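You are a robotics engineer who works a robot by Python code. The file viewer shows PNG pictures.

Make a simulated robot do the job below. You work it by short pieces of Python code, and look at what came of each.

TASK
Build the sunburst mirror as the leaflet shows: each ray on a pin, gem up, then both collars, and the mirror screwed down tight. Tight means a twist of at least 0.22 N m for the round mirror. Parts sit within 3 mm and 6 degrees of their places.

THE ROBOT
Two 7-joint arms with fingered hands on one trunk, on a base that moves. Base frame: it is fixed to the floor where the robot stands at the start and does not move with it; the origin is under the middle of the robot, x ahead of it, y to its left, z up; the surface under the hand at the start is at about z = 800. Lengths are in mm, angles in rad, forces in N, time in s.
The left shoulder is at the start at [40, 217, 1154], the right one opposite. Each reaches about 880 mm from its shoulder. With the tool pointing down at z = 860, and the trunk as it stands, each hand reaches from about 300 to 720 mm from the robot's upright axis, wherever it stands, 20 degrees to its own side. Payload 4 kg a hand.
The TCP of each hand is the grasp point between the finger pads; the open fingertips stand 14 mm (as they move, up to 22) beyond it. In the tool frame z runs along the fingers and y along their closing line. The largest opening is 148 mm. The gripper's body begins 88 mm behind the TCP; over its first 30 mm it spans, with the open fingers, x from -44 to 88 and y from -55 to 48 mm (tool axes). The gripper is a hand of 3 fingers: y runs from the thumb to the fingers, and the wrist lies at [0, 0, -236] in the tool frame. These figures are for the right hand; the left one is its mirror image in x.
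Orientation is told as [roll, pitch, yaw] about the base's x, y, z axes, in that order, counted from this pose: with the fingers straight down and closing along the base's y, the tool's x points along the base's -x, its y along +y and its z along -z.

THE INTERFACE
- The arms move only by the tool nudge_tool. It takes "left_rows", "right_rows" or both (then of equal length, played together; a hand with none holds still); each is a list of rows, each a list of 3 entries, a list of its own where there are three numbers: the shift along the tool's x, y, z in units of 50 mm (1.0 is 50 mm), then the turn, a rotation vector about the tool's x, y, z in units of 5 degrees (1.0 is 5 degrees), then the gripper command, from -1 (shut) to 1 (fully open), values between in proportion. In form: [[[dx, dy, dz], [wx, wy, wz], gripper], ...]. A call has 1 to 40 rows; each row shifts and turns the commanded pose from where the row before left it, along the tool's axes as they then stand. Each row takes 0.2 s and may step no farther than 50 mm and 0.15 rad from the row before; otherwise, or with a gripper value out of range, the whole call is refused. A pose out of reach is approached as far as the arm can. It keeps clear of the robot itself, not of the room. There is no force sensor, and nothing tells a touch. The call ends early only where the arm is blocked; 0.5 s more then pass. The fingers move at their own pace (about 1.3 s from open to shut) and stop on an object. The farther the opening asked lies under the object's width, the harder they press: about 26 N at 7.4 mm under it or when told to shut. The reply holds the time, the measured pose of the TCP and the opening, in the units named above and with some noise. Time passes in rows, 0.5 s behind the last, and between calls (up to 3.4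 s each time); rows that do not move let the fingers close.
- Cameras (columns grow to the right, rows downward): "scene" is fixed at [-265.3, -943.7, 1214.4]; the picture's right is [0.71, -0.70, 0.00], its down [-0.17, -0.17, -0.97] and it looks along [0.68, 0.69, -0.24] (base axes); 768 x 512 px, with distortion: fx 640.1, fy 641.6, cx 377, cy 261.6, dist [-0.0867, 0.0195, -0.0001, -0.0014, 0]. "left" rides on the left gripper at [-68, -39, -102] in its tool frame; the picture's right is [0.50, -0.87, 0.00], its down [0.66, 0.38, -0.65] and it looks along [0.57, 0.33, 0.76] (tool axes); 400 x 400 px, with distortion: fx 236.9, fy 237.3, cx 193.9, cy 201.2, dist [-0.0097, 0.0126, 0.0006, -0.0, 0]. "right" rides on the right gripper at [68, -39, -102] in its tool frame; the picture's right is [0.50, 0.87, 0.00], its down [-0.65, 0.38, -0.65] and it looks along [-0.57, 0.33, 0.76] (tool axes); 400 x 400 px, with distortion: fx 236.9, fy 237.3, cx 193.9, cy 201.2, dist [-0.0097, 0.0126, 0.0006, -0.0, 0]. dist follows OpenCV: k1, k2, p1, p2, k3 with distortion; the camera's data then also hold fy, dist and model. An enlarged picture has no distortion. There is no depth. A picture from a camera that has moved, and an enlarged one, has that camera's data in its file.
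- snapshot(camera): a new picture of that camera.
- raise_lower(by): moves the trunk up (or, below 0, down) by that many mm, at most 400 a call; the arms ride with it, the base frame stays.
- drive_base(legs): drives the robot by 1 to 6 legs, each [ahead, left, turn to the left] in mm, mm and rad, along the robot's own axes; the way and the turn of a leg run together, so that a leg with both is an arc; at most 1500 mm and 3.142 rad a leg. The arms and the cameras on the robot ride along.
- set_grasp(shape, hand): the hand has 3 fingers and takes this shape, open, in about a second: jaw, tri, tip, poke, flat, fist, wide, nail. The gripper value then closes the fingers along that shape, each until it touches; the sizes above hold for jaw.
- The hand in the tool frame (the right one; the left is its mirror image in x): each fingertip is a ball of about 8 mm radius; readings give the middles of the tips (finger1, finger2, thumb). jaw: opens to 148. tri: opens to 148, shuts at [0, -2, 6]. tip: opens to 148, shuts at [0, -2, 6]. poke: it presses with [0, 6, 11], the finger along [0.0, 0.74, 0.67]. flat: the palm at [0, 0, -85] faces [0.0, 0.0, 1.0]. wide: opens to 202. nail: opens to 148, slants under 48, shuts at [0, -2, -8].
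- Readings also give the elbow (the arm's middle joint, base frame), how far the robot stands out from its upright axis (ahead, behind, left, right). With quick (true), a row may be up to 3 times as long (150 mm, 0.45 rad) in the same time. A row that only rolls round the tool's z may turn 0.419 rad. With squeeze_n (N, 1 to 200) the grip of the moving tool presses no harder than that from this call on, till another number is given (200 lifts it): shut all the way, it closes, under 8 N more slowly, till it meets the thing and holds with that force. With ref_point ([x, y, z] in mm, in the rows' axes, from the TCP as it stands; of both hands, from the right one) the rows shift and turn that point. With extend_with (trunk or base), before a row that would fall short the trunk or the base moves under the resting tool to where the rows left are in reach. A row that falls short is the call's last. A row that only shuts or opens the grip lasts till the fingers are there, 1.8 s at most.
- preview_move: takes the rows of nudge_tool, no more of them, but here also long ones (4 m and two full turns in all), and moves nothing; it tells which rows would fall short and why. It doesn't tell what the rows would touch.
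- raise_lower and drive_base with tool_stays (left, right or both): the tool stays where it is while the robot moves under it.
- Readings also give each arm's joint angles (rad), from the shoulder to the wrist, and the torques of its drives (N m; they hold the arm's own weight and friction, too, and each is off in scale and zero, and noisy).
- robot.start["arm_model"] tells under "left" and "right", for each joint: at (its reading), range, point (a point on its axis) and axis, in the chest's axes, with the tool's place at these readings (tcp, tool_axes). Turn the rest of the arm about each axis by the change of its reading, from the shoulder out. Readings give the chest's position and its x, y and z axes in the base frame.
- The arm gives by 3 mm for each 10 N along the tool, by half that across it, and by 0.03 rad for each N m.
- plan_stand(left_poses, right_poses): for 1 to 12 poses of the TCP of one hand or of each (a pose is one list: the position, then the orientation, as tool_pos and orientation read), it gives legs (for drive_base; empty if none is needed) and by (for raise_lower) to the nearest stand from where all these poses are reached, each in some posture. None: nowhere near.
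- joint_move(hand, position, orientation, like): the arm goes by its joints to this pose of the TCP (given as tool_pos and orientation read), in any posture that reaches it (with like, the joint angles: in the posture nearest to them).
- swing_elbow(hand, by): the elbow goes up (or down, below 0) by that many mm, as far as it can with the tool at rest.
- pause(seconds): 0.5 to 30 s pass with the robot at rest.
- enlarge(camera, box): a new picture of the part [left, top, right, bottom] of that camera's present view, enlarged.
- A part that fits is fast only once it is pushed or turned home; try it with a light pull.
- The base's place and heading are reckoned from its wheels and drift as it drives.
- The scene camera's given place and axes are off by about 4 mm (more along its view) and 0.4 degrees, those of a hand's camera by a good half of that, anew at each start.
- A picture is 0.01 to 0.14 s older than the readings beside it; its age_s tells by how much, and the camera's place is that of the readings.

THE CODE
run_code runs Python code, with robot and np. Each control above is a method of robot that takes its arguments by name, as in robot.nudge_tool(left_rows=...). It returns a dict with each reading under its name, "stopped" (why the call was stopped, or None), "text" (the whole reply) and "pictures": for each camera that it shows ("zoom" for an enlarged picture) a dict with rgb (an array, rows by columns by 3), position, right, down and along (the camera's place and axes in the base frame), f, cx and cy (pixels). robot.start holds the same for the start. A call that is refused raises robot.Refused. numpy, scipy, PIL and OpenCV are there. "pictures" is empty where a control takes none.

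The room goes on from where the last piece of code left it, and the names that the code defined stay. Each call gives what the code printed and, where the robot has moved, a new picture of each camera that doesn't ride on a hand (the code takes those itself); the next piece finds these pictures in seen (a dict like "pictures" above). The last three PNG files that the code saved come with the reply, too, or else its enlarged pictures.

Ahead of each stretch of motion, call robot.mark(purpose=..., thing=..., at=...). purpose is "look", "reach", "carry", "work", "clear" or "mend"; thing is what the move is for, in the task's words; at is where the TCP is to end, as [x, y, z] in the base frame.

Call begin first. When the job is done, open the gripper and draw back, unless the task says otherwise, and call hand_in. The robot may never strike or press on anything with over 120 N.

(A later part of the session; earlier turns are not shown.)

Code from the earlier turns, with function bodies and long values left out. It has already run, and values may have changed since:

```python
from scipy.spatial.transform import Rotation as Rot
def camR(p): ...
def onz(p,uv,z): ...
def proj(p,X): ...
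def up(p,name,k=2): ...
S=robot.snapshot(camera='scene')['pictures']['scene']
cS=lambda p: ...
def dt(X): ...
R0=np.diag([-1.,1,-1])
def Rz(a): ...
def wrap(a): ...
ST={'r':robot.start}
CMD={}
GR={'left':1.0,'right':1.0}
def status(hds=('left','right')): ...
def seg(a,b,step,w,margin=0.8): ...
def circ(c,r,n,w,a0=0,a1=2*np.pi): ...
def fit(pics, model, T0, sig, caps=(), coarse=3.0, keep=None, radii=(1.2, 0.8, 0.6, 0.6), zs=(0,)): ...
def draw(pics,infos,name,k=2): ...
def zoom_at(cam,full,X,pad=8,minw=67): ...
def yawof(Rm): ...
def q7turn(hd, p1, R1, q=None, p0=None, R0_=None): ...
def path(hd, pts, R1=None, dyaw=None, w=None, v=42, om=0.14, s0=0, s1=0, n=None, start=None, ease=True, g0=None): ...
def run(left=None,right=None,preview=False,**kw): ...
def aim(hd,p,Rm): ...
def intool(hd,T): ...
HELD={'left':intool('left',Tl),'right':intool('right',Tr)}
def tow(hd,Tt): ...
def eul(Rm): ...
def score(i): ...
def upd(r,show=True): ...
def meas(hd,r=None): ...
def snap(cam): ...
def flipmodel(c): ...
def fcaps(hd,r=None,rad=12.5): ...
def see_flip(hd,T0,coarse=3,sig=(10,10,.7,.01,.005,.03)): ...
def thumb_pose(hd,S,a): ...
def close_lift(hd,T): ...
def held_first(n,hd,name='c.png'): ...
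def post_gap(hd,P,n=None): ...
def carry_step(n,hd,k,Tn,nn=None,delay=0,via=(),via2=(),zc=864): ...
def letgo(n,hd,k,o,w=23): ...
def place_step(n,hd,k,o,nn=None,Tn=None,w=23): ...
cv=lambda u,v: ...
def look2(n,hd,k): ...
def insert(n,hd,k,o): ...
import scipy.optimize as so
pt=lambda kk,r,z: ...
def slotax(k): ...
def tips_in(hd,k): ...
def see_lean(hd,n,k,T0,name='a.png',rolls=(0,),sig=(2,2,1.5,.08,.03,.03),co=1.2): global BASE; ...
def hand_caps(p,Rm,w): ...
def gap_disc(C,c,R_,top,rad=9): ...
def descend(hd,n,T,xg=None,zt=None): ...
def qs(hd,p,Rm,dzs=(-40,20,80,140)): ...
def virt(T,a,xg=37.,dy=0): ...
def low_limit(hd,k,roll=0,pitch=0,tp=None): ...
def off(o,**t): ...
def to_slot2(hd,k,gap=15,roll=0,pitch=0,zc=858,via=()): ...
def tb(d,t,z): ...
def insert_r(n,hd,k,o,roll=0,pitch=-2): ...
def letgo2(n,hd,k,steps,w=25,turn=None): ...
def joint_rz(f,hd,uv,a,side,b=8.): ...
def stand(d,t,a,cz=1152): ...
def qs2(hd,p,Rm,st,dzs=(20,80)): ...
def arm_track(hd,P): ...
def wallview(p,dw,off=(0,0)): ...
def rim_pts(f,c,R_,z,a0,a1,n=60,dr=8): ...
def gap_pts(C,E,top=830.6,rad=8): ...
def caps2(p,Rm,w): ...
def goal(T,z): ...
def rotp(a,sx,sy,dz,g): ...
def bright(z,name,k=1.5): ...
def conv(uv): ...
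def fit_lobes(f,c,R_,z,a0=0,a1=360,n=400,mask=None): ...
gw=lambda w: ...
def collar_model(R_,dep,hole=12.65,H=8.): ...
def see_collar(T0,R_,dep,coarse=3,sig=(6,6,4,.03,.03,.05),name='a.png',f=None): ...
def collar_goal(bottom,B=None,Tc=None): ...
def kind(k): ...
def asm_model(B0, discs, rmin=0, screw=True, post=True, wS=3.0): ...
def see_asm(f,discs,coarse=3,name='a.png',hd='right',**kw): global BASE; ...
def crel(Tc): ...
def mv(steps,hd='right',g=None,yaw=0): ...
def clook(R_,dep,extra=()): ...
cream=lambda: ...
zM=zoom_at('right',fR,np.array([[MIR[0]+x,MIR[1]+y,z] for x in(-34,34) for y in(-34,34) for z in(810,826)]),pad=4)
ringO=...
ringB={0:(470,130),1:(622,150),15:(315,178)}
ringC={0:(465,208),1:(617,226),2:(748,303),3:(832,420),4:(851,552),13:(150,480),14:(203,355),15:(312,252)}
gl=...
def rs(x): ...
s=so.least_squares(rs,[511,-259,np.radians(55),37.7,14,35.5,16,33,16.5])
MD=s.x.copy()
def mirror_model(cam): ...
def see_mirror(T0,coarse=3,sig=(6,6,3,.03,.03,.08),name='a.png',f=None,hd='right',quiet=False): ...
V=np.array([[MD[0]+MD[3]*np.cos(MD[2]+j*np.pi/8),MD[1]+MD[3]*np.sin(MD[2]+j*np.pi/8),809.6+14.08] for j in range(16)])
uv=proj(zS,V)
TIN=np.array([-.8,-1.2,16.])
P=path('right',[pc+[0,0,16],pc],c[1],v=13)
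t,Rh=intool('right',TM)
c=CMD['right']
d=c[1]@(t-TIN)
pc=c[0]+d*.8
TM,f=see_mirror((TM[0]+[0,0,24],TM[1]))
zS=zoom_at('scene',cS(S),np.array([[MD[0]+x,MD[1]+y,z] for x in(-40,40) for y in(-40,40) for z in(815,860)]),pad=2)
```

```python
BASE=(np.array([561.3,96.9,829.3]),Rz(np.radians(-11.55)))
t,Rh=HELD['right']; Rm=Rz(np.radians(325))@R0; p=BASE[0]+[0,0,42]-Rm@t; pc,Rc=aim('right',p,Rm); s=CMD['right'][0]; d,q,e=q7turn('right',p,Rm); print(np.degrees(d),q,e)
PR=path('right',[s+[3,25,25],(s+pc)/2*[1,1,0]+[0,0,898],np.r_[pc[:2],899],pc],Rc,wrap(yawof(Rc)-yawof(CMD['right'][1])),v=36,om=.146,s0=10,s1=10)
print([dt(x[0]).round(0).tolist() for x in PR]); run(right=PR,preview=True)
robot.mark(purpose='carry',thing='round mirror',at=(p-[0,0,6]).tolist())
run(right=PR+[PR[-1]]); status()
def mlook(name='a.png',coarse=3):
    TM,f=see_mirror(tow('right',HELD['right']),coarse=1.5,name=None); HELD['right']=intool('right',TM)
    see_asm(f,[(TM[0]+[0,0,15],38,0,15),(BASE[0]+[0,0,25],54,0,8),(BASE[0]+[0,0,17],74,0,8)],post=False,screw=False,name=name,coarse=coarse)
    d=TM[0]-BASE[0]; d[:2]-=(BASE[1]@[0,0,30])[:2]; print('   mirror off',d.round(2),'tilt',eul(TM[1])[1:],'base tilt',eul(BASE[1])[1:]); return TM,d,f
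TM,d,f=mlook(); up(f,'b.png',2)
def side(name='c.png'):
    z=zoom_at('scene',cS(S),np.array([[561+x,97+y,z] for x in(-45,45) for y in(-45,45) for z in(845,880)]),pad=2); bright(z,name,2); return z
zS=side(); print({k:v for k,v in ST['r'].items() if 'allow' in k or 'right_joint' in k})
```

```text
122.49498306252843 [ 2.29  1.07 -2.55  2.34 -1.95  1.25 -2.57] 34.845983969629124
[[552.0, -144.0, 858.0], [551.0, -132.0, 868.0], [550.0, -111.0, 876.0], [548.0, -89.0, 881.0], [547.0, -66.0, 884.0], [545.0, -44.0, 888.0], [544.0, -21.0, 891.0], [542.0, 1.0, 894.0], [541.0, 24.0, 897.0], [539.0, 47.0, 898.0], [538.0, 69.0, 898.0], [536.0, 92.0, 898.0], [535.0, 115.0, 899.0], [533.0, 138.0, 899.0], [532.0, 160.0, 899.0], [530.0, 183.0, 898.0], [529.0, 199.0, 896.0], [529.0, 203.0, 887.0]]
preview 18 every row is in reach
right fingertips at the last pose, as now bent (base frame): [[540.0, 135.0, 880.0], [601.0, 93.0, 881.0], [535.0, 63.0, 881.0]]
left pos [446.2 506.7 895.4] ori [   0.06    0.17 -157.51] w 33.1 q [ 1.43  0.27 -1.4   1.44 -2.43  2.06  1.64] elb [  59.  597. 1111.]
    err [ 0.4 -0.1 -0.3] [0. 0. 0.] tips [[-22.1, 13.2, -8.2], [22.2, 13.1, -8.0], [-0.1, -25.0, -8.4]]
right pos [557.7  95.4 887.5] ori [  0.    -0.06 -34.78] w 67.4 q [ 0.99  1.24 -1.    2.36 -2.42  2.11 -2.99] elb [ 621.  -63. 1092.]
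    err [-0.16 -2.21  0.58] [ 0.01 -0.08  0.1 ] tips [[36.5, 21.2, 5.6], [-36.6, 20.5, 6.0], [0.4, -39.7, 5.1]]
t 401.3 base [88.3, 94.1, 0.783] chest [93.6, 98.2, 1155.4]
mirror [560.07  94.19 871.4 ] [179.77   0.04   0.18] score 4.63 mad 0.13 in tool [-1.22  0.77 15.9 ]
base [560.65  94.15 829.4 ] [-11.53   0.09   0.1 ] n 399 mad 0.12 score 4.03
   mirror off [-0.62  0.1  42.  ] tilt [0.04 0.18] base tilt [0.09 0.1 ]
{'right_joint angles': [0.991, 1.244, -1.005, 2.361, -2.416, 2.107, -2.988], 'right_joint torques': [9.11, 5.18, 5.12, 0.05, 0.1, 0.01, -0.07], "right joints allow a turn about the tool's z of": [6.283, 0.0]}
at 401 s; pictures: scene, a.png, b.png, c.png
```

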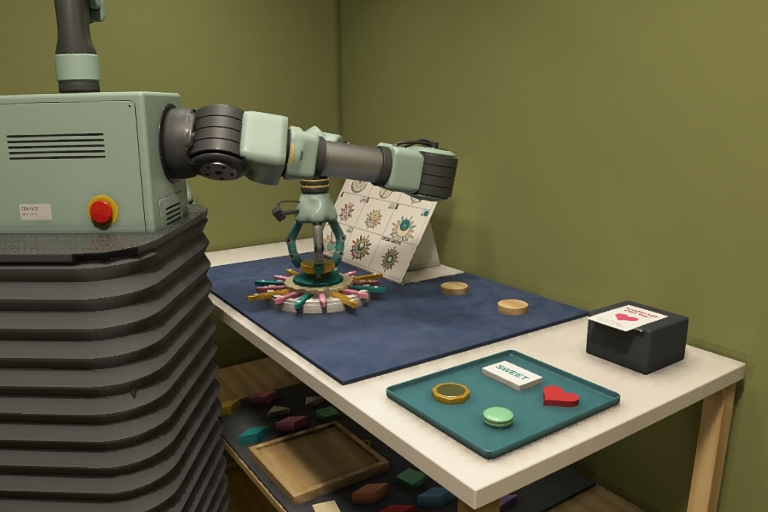

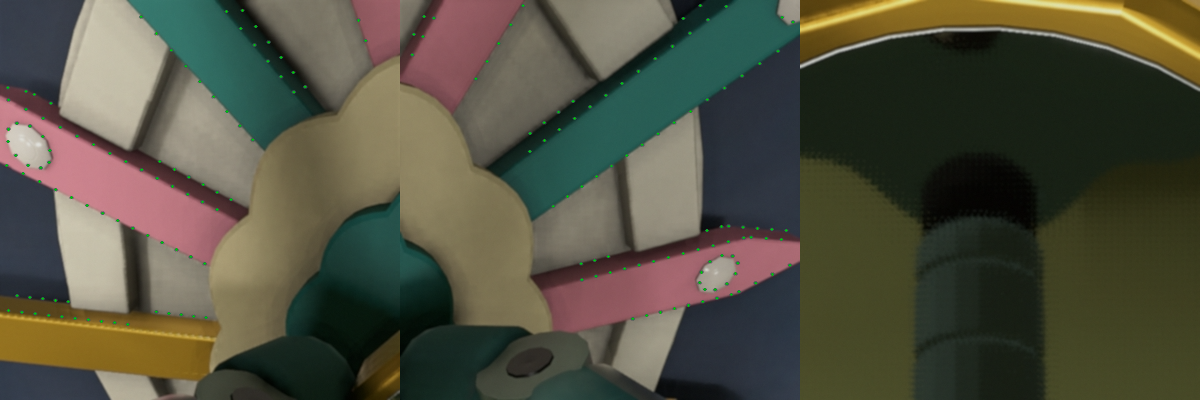

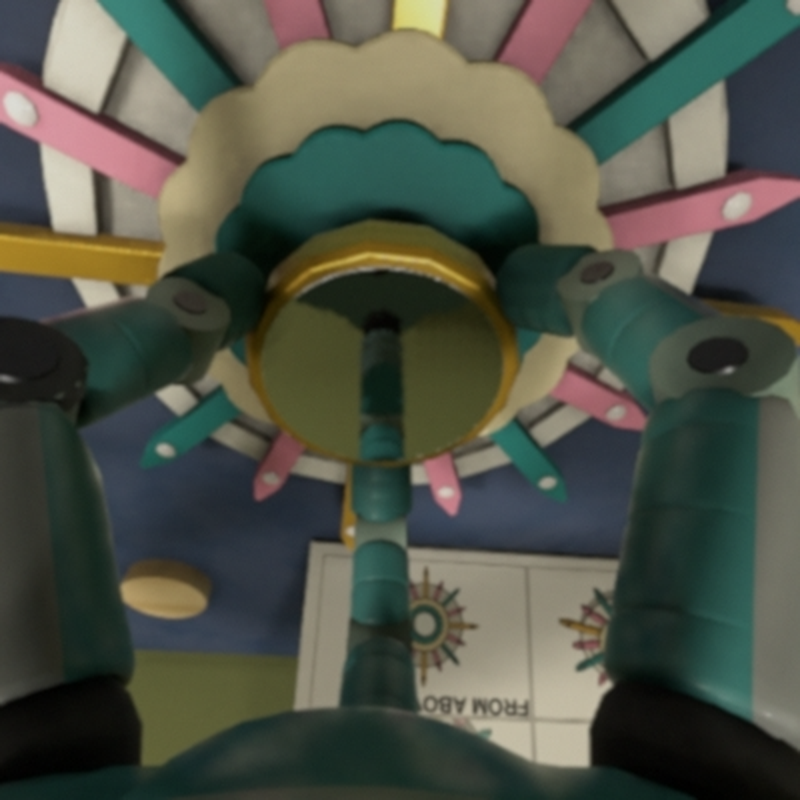

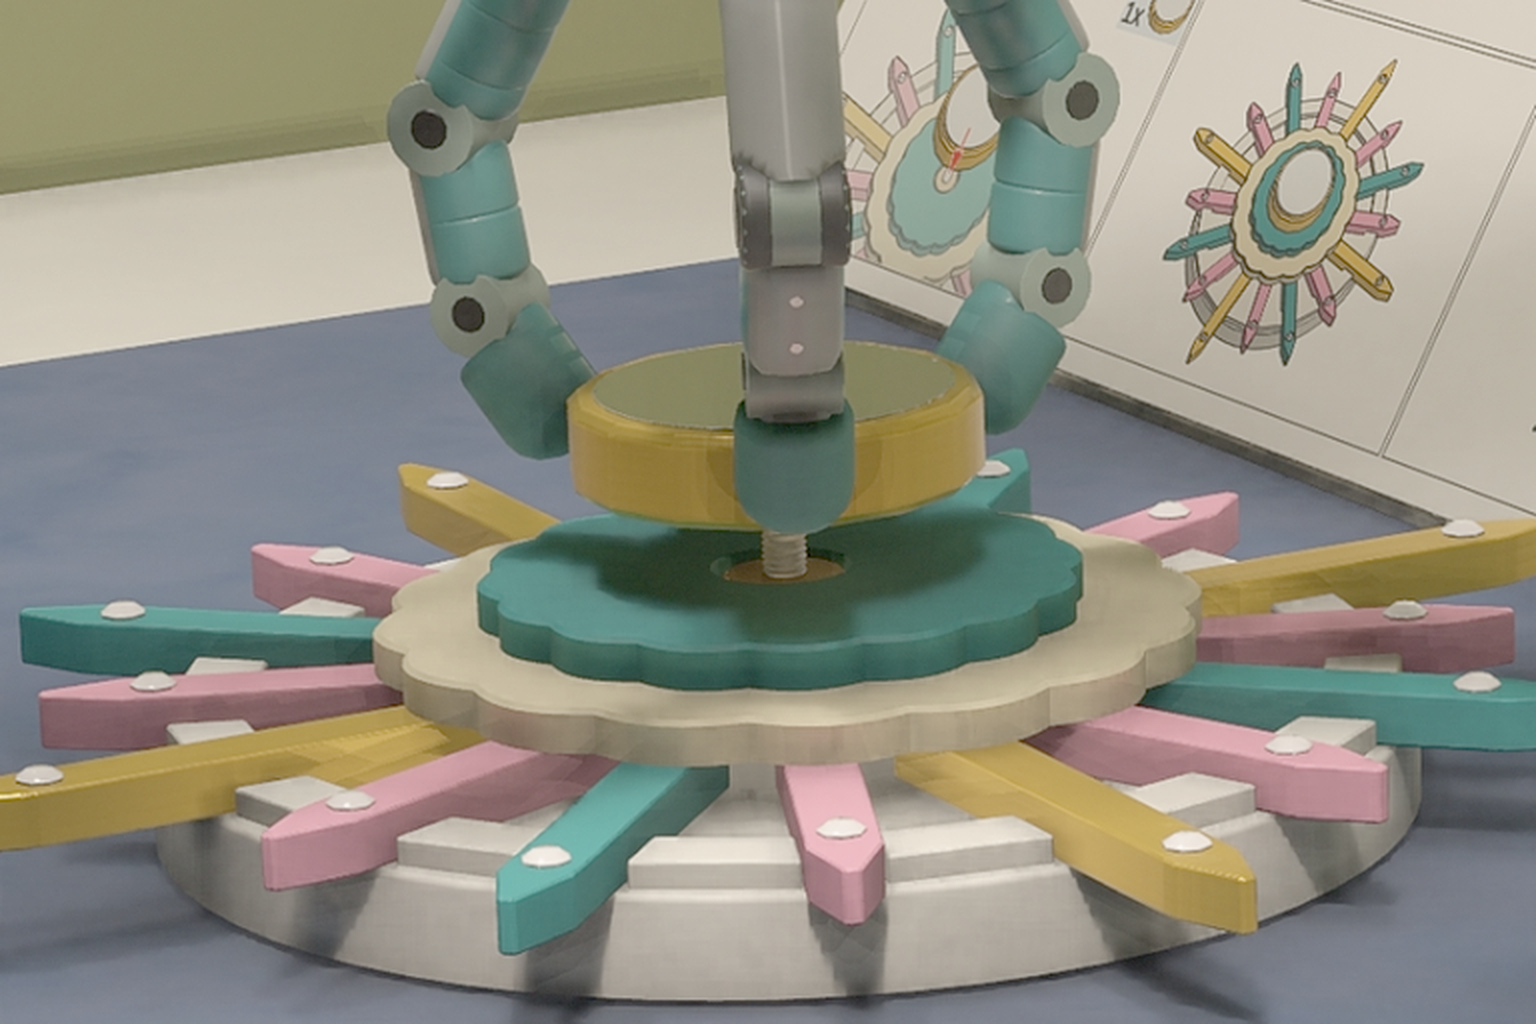

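```python
def tq(): return ST['r']['right_joint torques']
def mvr(steps,hd='right',g=None):
    # steps: (dx,dy,dz,clockwise degrees), turning about the mirror's own axis
    c=CMD[hd]; ctr=c[0]+c[1]@np.r_[ECC,0]; out=[]
    for s in steps: Q=Rz(-np.radians(s[3])); out.append((ctr+Q@(c[0]-ctr)+np.array(s[:3],float),Q@c[1],GR[hd] if g is None else g))
    return out
ECC=np.array([.2,1.3])
dx,dy=-d[0]*.7,-d[1]*.7; dz=34.6-d[2]
run(right=mvr([(dx,dy,dz*s,5*s) for s in(.15,.45,.7,.88,1,1)]))
TM,d,f=mlook(coarse=1.5); zS=side(); print(tq(),ST['r']['right_joint angles'],ST['r']['right_fingertips'])
```

```text
mirror [561.86  95.42 863.95] [174.01  -0.36   0.42] score 4.59 mad 0.10 in tool [-1.51  0.56 15.72]
base [561.44  95.01 829.54] [-11.53   0.11   0.2 ] n 381 mad 0.10 score 4.06
   mirror off [ 0.38  0.52 34.41] tilt [-0.36  0.42] base tilt [0.11 0.2 ]
[8.83, 4.4, 4.85, -0.04, 0.0, -0.07, -0.03] [1.002, 1.246, -1.049, 2.349, -2.407, 2.063, -2.887] [[36.0, 20.5, 6.3], [-37.0, 19.3, 5.4], [0.4, -39.7, 5.1]]
at 403 s; pictures: scene, a.png, c.png
```

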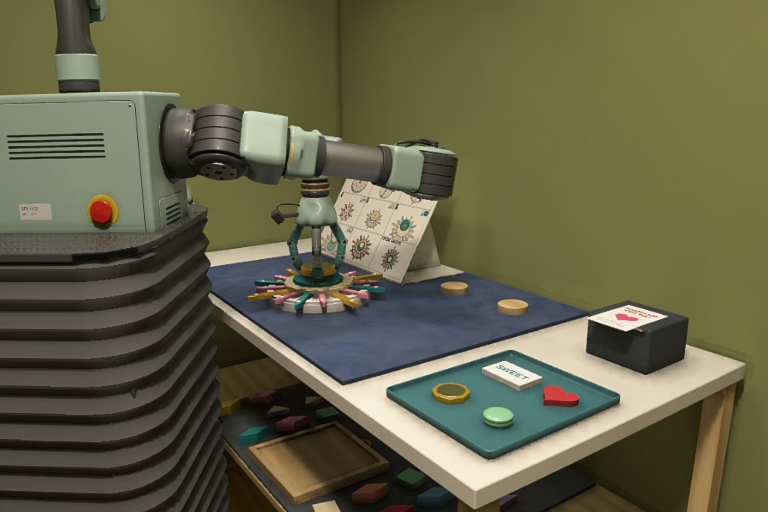

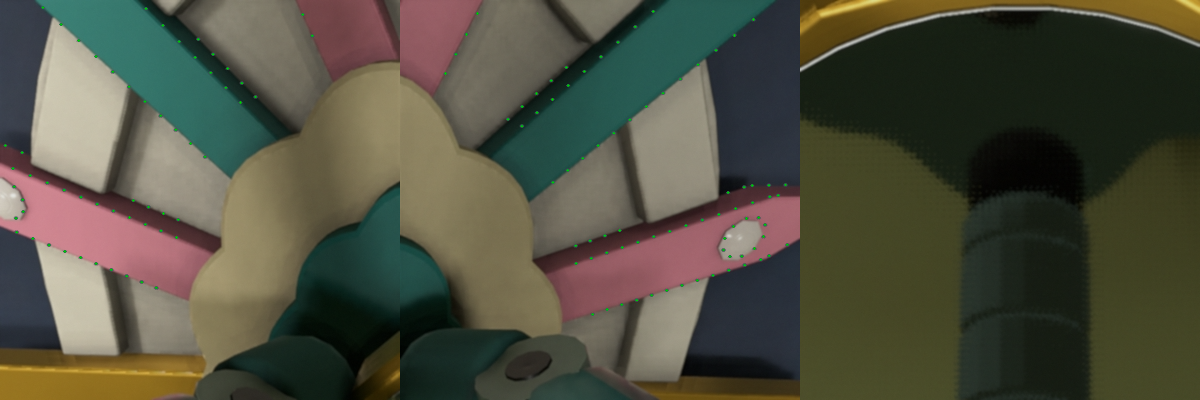

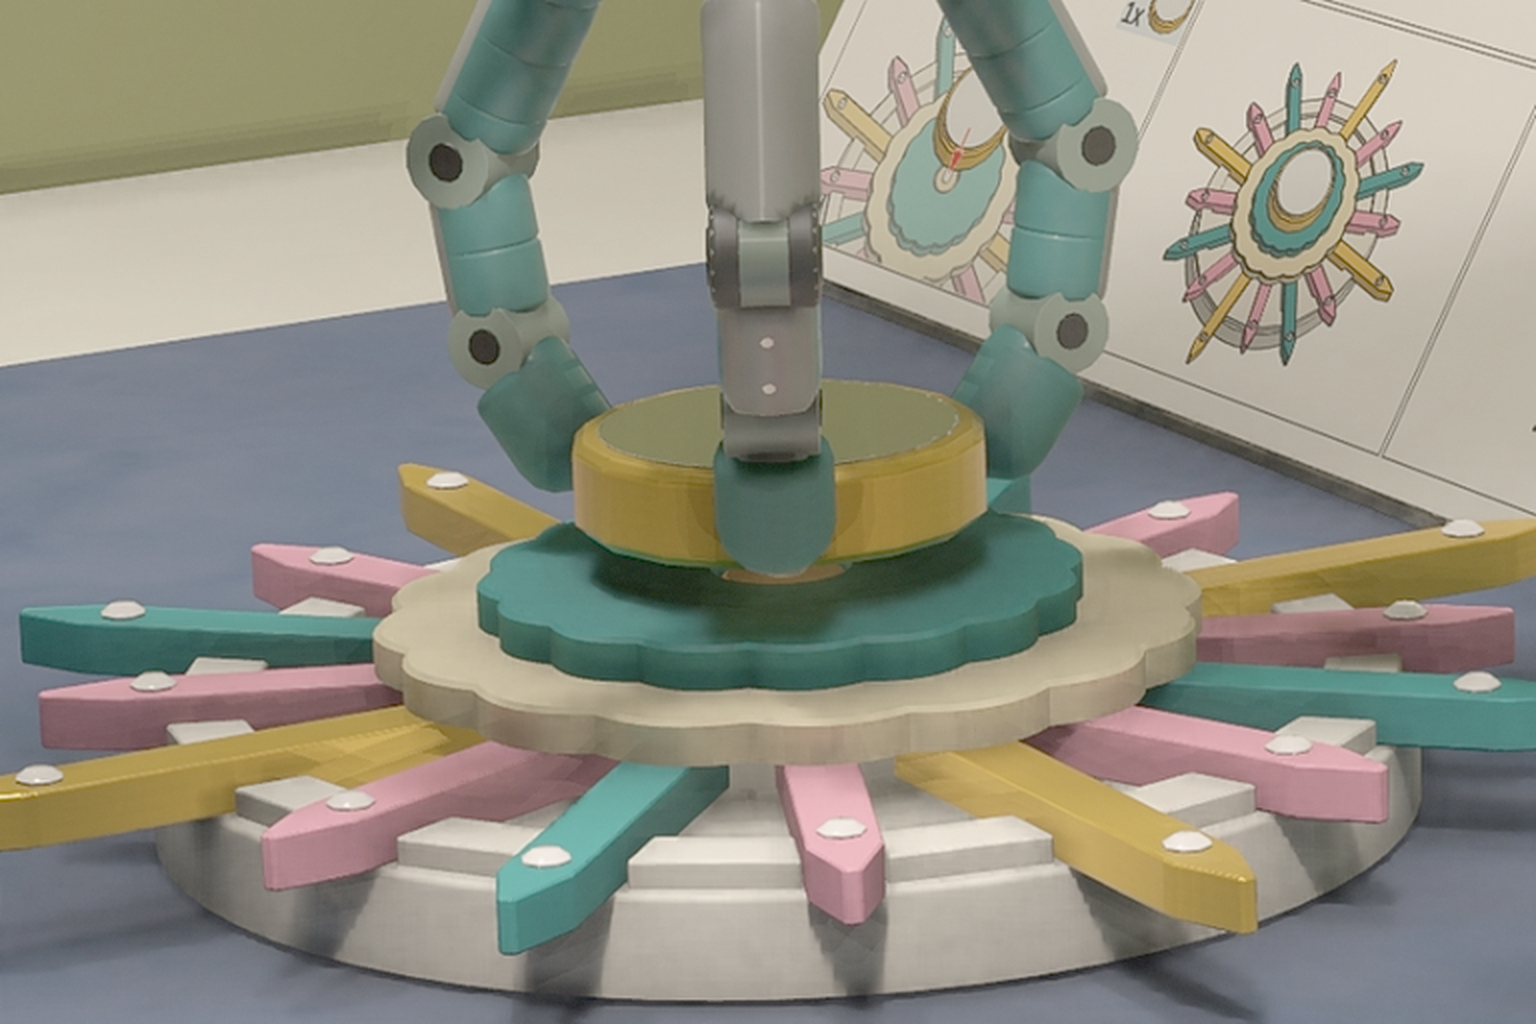

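```python
def scene_gauge(TM=None,name=None,zlo=None,coarse=1.5):
    global BS
    z=zoom_at('scene',cS(S),np.array([[561+x,97+y,z] for x in(-45,45) for y in(-45,45) for z in(845,880)]),pad=2)
    discs=[(BS[0]+[0,0,17],74,0,8),(BS[0]+[0,0,25],54,0,8),(BS[0]+[0,0,50],60,0,25)]
    B,i=fit([z],asm_model(BS,discs,screw=False,post=False),(BS[0],Rz(yawof(BS[1]))),(3,3,3,.002,.002,.02),coarse=coarse,radii=(1,.6,.4,.3),zs=(0,)); BS=B
    out=None
    if TM is not None:
        h0=TM[0][2]-BASE[0][2] if zlo is None else zlo; yaw=yawof(TM[1]); dB=B[0]-BASE[0]; caps=[(a+dB,b+dB,r_) for a,b,r_ in fcaps('right')]; best=None
        for dh in(-1,0,1):
            T,im=fit([z],mirror_model,(B[0]+B[1]@[0,0,h0+dh],Rz(yaw)),(.25,.25,3,.004,.004,.03),coarse=0,caps=caps,radii=(.8,.5,.4,.3))
            if best is None or score(im)>best[0]: best=(score(im),T,im)
        sc,T,im=best; out=B[1].T@(T[0]-B[0]); print('   scene: mirror at',out.round(2),'score %.2f'%sc,'| base',B[0].round(2),'yaw %.2f'%eul(B[1])[0],'score %.2f'%score(i))
        if name: draw([z],[im],name,2)
    else: print('base',B[0],eul(B[1]),score(i))
    return out
BS=BASE; scene_gauge(coarse=7.5); scene_gauge(); h=scene_gauge(TM); z_before=CMD['right'][0][2]
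robot.mark(purpose='work',thing='round mirror',at=(meas('right')[0]-[0,0,2]).tolist())
run(right=mvr([(-.2,-.3,-.8,0),(-.2,-.3,-1.6,0),(-.2,-.3,-2,0),(-.2,-.3,-2,0)]))
TM,d,f=mlook(coarse=1.5,name=None); h=scene_gauge(TM,'c.png'); print(tq(),ST['r']['right_fingertips']); status()
```

```text
base [559.96  91.9  828.35] [-11.92  -0.02   0.03] 5.021423897229118
base [559.96  91.9  828.35] [-11.92   0.     0.  ] 5.016537568474504
   scene: mirror at [ 0.03 -0.02 34.31] score 4.23 | base [559.96  91.9  828.35] yaw -11.92 score 5.01
mirror [560.04  96.1  861.76] [173.72  -0.5    0.38] score 4.59 mad 0.10 in tool [-1.79  0.42 15.69]
base [560.04  95.95 829.19] [-11.56   0.13   0.28] n 385 mad 0.10 score 4.06
   mirror off [-0.04  0.3  32.56] tilt [-0.5   0.38] base tilt [0.13 0.28]
   scene: mirror at [-0.08  0.06 32.75] score 4.14 | base [559.96  91.9  828.35] yaw -11.92 score 5.01
[9.0, 3.6, 4.93, 0.68, -0.05, -0.38, -0.01] [[36.0, 20.5, 6.3], [-37.0, 19.3, 5.4], [0.4, -39.7, 5.1]]
left pos [446.3 506.6 895.4] ori [   0.06    0.17 -157.51] w 33.1 q [ 1.42  0.27 -1.4   1.44 -2.43  2.06  1.64] elb [  59.  597. 1111.]
    err [ 0.5 -0.2 -0.3] [0. 0. 0.] tips [[-22.1, 13.2, -8.2], [22.2, 13.1, -8.0], [-0.1, -25.0, -8.4]]
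right pos [558.46  96.94 877.45] ori [ -0.23   0.06 -39.59] w 67.1 q [ 1.    1.24 -1.05  2.35 -2.41  2.06 -2.88] elb [ 618.  -63. 1092.]
    err [ 0.47 -0.36 -0.07] [-0.02  0.23  0.23] tips [[36.0, 20.5, 6.3], [-37.0, 19.3, 5.4], [0.4, -39.7, 5.1]]
t 403.6 base [88.3, 94.1, 0.783] chest [93.7, 97.9, 1155.6]
at 404 s; pictures: scene, c.png
```

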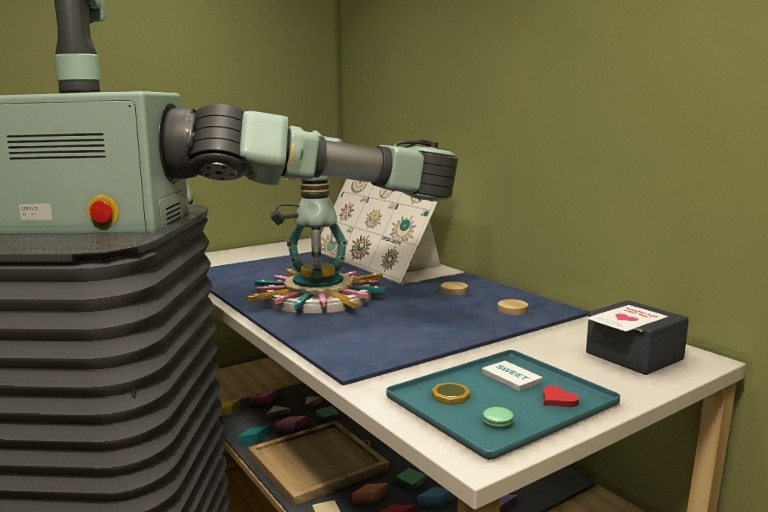

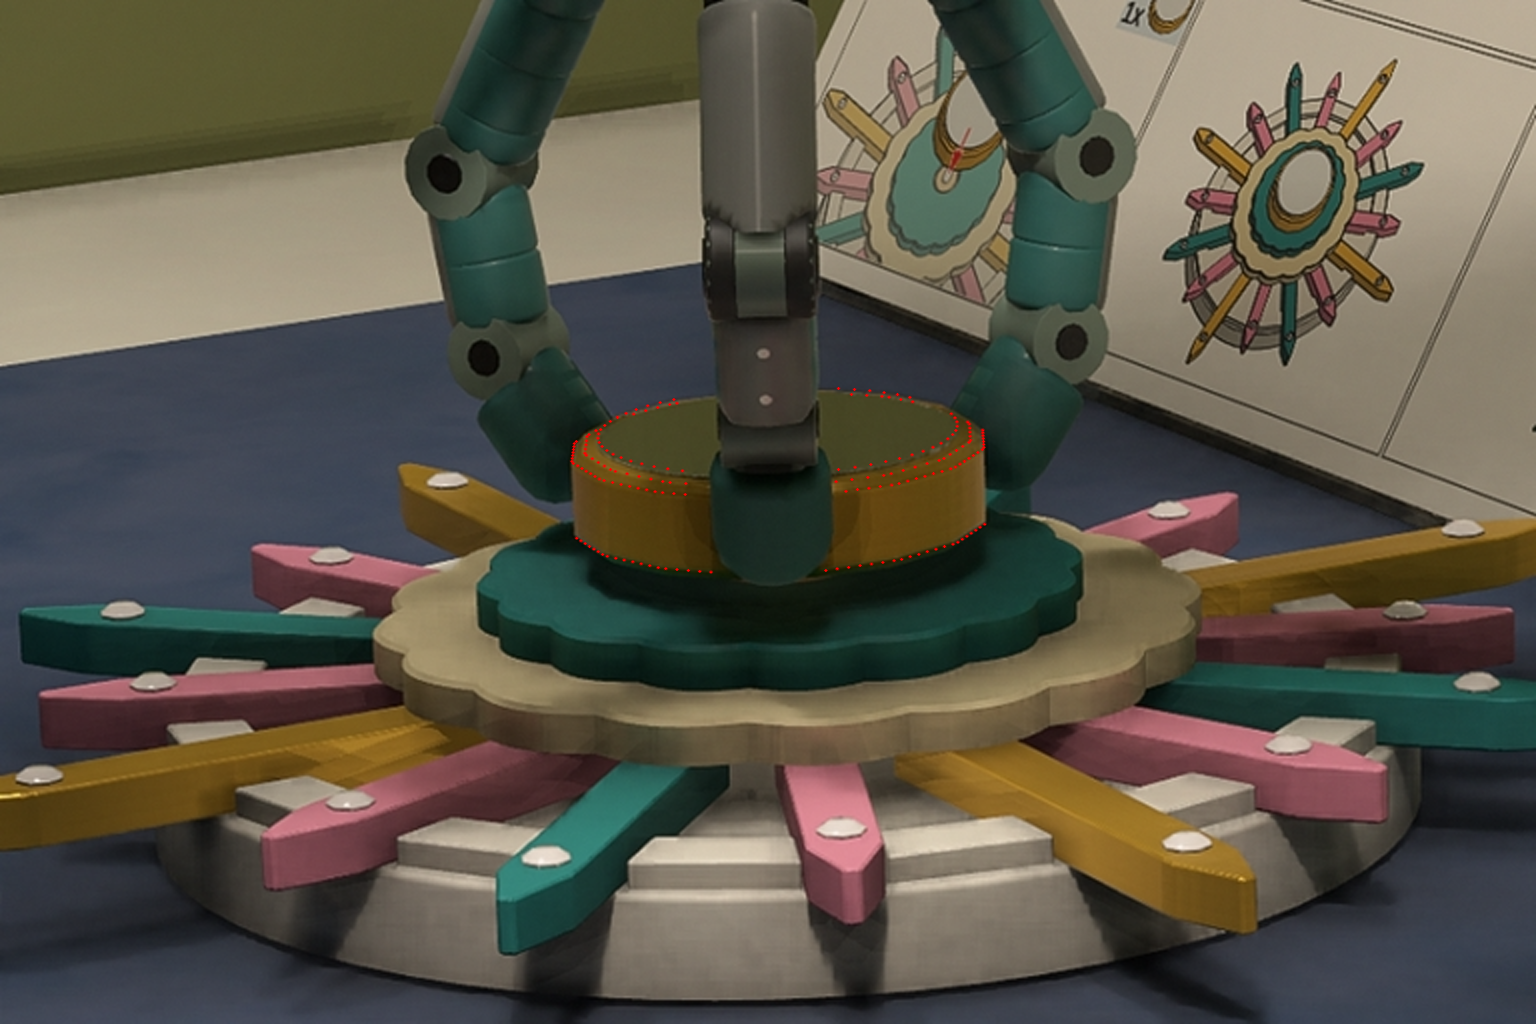

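```python
run(right=mvr([(0,0,-.7,0),(0,0,-1.3,0),(0,0,-1.5,0),(0,0,-1.5,0)]))
TM,d,f=mlook(coarse=1.5,name=None); h=scene_gauge(TM); print(tq(),ST['r']['right_fingertips'], meas('right')[0]-CMD['right'][0])
```

```text
mirror [561.19  97.65 861.5 ] [174.11  -0.44   0.02] score 4.51 mad 0.11 in tool [-1.65  0.83 15.72]
base [561.13  97.74 830.21] [-11.5    0.04   0.16] n 384 mad 0.10 score 4.04
   mirror off [ 0.06 -0.01 31.29] tilt [-0.44  0.02] base tilt [0.04 0.16]
   scene: mirror at [ 0.12 -0.02 31.3 ] score 4.25 | base [558.78  91.27 828.75] yaw -12.05 score 5.02
[8.4, 4.96, 4.89, 0.99, 0.44, -0.05, -0.03] [[36.0, 20.5, 6.3], [-37.2, 20.4, 6.0], [0.4, -39.7, 5.1]] [1.43 0.77 1.2 ]
at 405 s; pictures: scene, 2002_zoom.png, 2003_zoom.png, 2004_zoom.png
```

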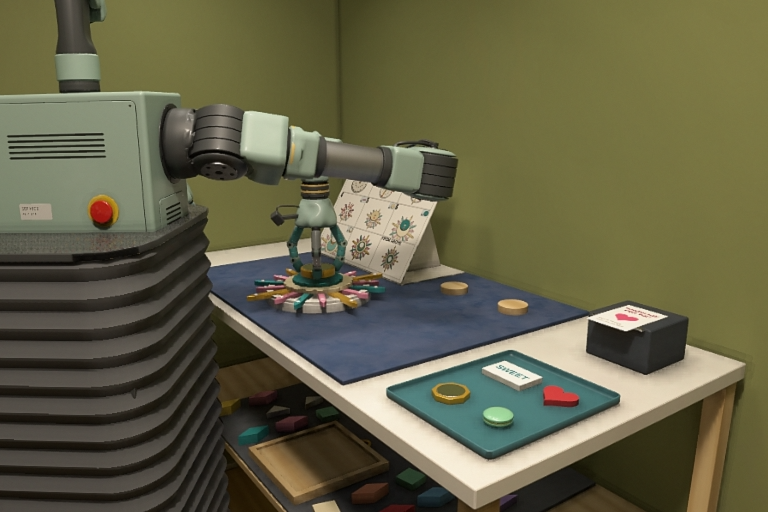

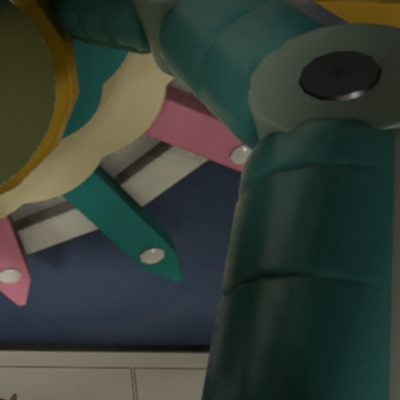

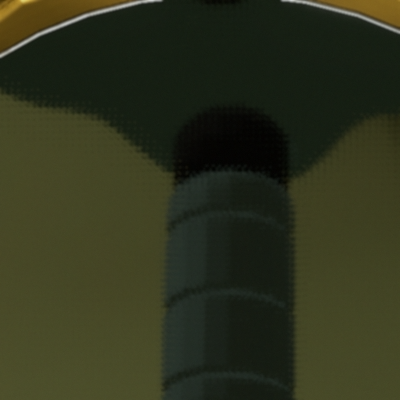

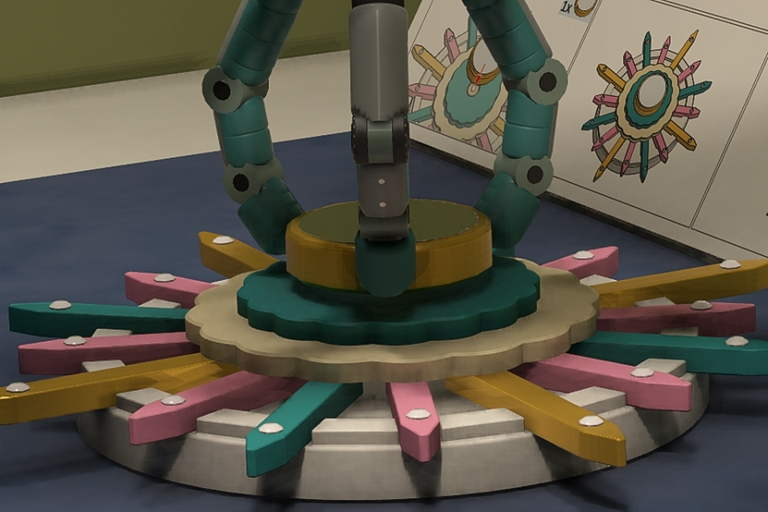

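```python
run(right=mvr([(0,0,-.8,0),(0,0,-1.8,0),(0,0,-2.5,0),(0,0,-2.5,0)]))
TM,d,f=mlook(coarse=1.5,name=None); h=scene_gauge(TM,'c.png'); print(tq(),ST['r']['right_fingertips'], meas('right')[0]-CMD['right'][0])
```

```text
mirror [561.2   97.71 861.39] [174.19  -0.48   0.02] score 4.51 mad 0.11 in tool [-1.65  0.78 15.39]
base [561.14  97.81 830.12] [-11.49   0.05   0.16] n 380 mad 0.10 score 4.07
   mirror off [ 0.05 -0.01 31.27] tilt [-0.48  0.02] base tilt [0.05 0.16]
   scene: mirror at [ 0.13 -0.03 31.27] score 4.24 | base [558.78  91.27 828.75] yaw -12.05 score 5.02
[7.44, 4.74, 4.01, 0.39, 0.08, -0.27, -0.03] [[36.0, 20.5, 6.3], [-37.2, 20.4, 6.0], [0.4, -39.7, 5.1]] [1.48 0.87 3.26]
at 405 s; pictures: scene, c.png
```

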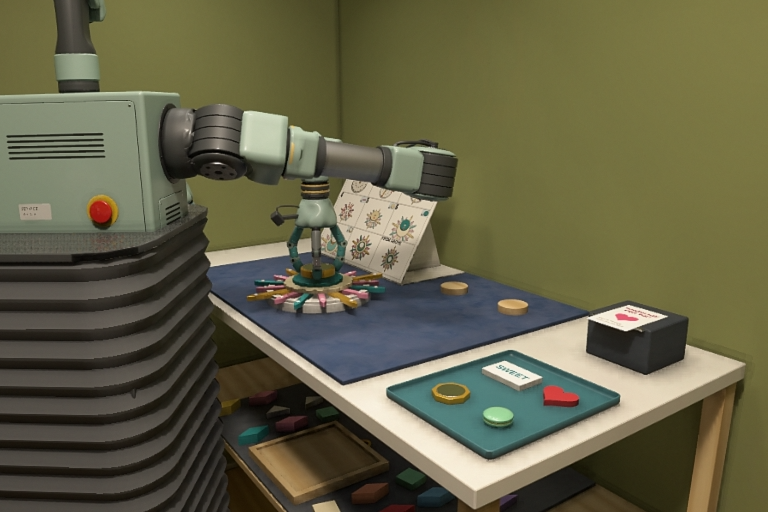

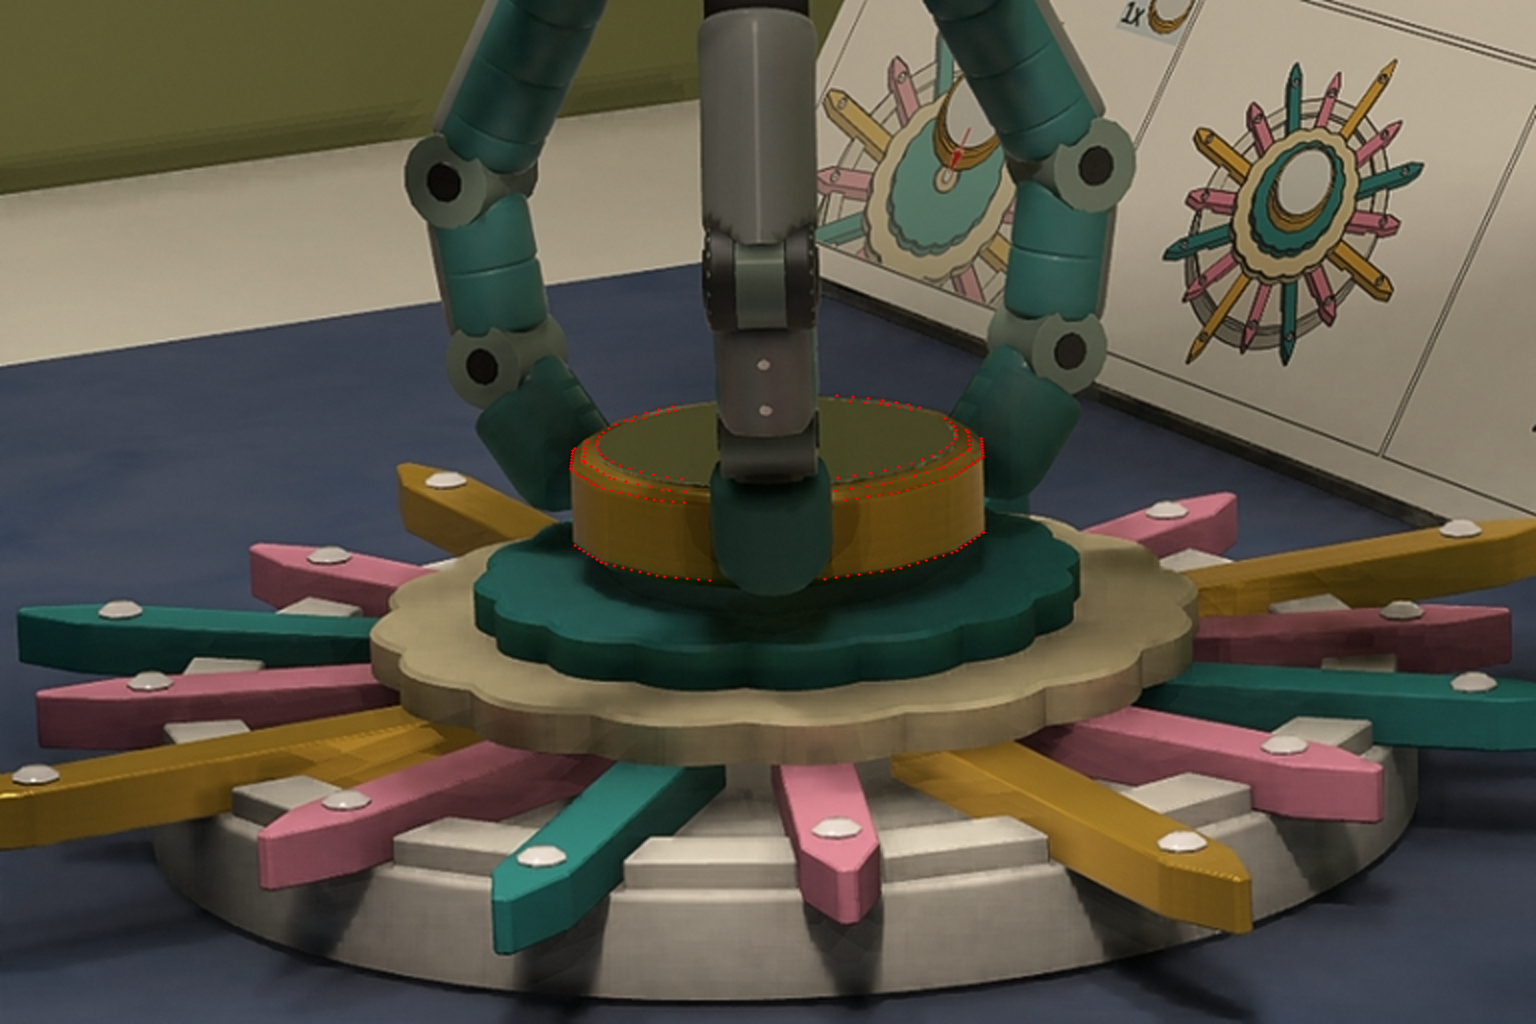

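```python
def roll_rows(deg,step=23.5,g=-1):
    n=int(np.ceil(abs(deg)/step))
    if n>=4:
        n=int(np.ceil(abs(deg)/step+1)); w=np.ones(n); w[0]=w[-1]=.5
    else: w=np.ones(n)
    return [[[0,0,0],[0,0,float(a)/5],g] for a in deg*w/w.sum()]
def apply_rows(hd,rows,ref=None):
    p,Rm=CMD[hd]; ref=np.zeros(3) if ref is None else np.array(ref,float)
    for sh,w,g in rows:
        q=p+Rm@ref+Rm@(np.array(sh,float)*50); Rm=Rm@Rot.from_rotvec(np.radians(np.array(w,float)*5)).as_matrix(); p=q-Rm@ref; GR[hd]=g
    CMD[hd]=(p,Rm)
def send(rows,ref=None,hd='right',**kw):
    if ref is not None: kw['ref_point']=[float(v) for v in ref]
    r=upd(robot.nudge_tool(**{hd+'_rows':rows},**kw)); apply_rows(hd,rows,ref)
    e=meas(hd)[0]-CMD[hd][0]; ea=np.degrees(Rot.from_matrix(meas(hd)[1]@CMD[hd][1].T).as_rotvec())
    print('t %.1f err'%r['clock'],e.round(1),ea.round(2),'q',r[hd+'_joint angles'],'tq',r[hd+'_joint torques'],'w',r[hd+'_width'])
    if r['stopped'] or np.linalg.norm(e)>8 or np.abs(ea).max()>4: print(r['text']); raise RuntimeError('off aim')
    return r
rows=roll_rows(328,16); 
try: print(robot.preview_move(right_rows=rows,ref_point=[0,1.2,0])['text'])
except Exception as e: print('pv',e); print(robot.preview_move(right_rows=rows)['text'])
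robot.mark(purpose='work',thing='round mirror',at=meas('right')[0].tolist())
try: r=send(rows,ref=[0,1.2,0])
except robot.Refused as e: print('refused',e)
else:
    TM,d,f=mlook(coarse=2.4,name=None); h=scene_gauge(TM,'c.png',coarse=3); print(ST['r']['right_fingertips'])
```

```text
every row is in reach
right fingertips at the last pose, as now bent (base frame): [[527.0, 122.0, 867.0], [599.0, 112.0, 867.0], [554.0, 56.0, 867.0]]
t 410.3 err [ 0.8 -2.2  0.6] [ 0.05  0.07 -0.15] q [0.672, 1.14, -0.634, 2.351, -2.646, 2.37, 2.62] tq [8.38, 5.74, 4.62, 0.97, 0.06, -0.25, 0.02] w 67.1
mirror [561.25  95.44 860.11] [-154.5    -0.39   -0.03] score 4.58 mad 0.11 in tool [-1.7   0.65 15.26]
base [560.94  95.42 830.04] [-11.79  -0.02  -0.14] n 369 mad 0.17 score 4.26
   mirror off [ 0.31 -0.06 30.07] tilt [-0.39 -0.03] base tilt [-0.02 -0.14]
   scene: mirror at [ 0.01  0.02 30.13] score 4.31 | base [558.78  91.27 828.75] yaw -12.05 score 4.97
[[35.5, 20.8, 5.1], [-37.0, 19.6, 6.2], [0.4, -39.7, 5.1]]
at 410 s; pictures: scene, c.png
```

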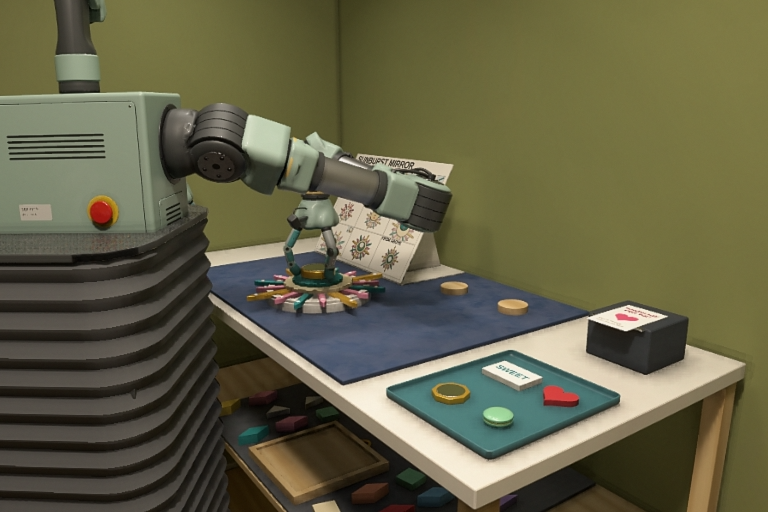

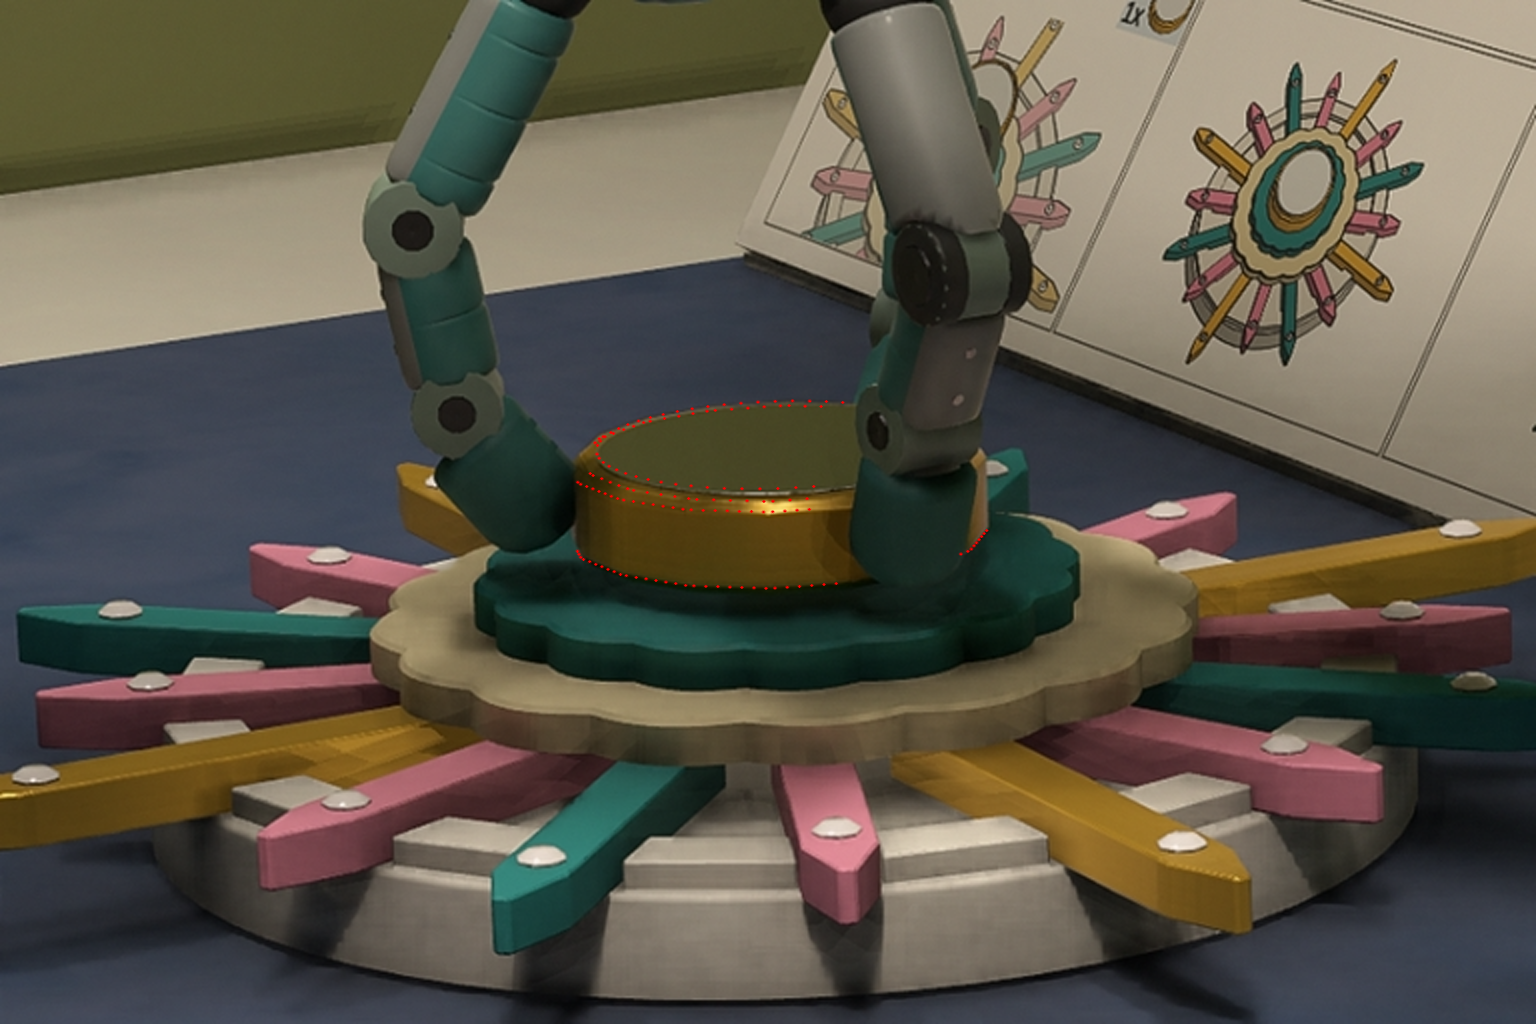

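```python
TOTAL=[328.]
def cycle(back,fwd,lift=0.,press=1.15,dxy=(0,0),step=23.5,sq=12):
    go=gw(90); Z=[0,0,0]
    rows=[[Z,Z,go],[[dxy[0]/50,dxy[1]/50,-lift/50],Z,go]]+roll_rows(-back,g=go)+[[Z,Z,go],[Z,Z,-1],[[0,0,press/50],Z,-1]]+(roll_rows(fwd,step) if fwd else [])
    assert len(rows)<=40,len(rows)
    r=send(rows,ref=[0,1.2,0],squeeze_n=sq); TOTAL.append(fwd); return r
def mcheck(name=None):
    # the mirror's yaw in the hand changes with each new grip: search it
    f=snap('right'); t=HELD['right'][0]; p,Rm=meas('right'); best=None
    for a in(0,5.6,11.2,16.9):
        T,_=see_mirror((p+Rm@t,Rz(np.radians(a))),coarse=1.5,name=None,f=f,quiet=True,sig=(6,6,3,.02,.02,.1)); sc=score(ST['mi'])
        if best is None or sc>best[0]: best=(sc,T)
    HELD['right']=intool('right',best[1]); TM,d,f=mlook(coarse=3,name=None); h=scene_gauge(TM,name,coarse=2.1)
    print('   elbow',dt(ST['r']['right_elbow']),'tips',ST['r']['right_fingertips'],'yaw in hand %.2f'%(np.degrees(yawof(meas('right')[1].T@TM[1]))%22.5)); return TM,h
cycle(312,312,lift=1.3); TM,h=mcheck('c.png')
```

```text
t 419.5 err [ 1.3 -1.9 -0.6] [-0.11  0.15  0.08] q [0.689, 1.154, -0.663, 2.349, -2.62, 2.334, 2.641] tq [10.12, 7.62, 5.23, 0.43, -0.43, -0.2, 0.0] w 67.8
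mirror [561.08  95.94 857.57] [ 6.15  0.44 -0.03] score 4.45 mad 0.11 in tool [-1.41  1.08 14.56]
base [560.72  95.98 828.58] [-11.73   0.06  -0.14] n 352 mad 0.16 score 4.23
   mirror off [ 0.31 -0.1  28.99] tilt [ 0.44 -0.03] base tilt [ 0.06 -0.14]
   scene: mirror at [ 0.04  0.   29.05] score 4.23 | base [558.78  91.27 828.75] yaw -12.05 score 4.98
   elbow [ 610.  -58. 1044.] tips [[36.7, 20.3, 5.4], [-36.0, 21.1, 5.6], [0.5, -41.2, 4.3]] yaw in hand 8.56
at 420 s; pictures: scene, c.png
```

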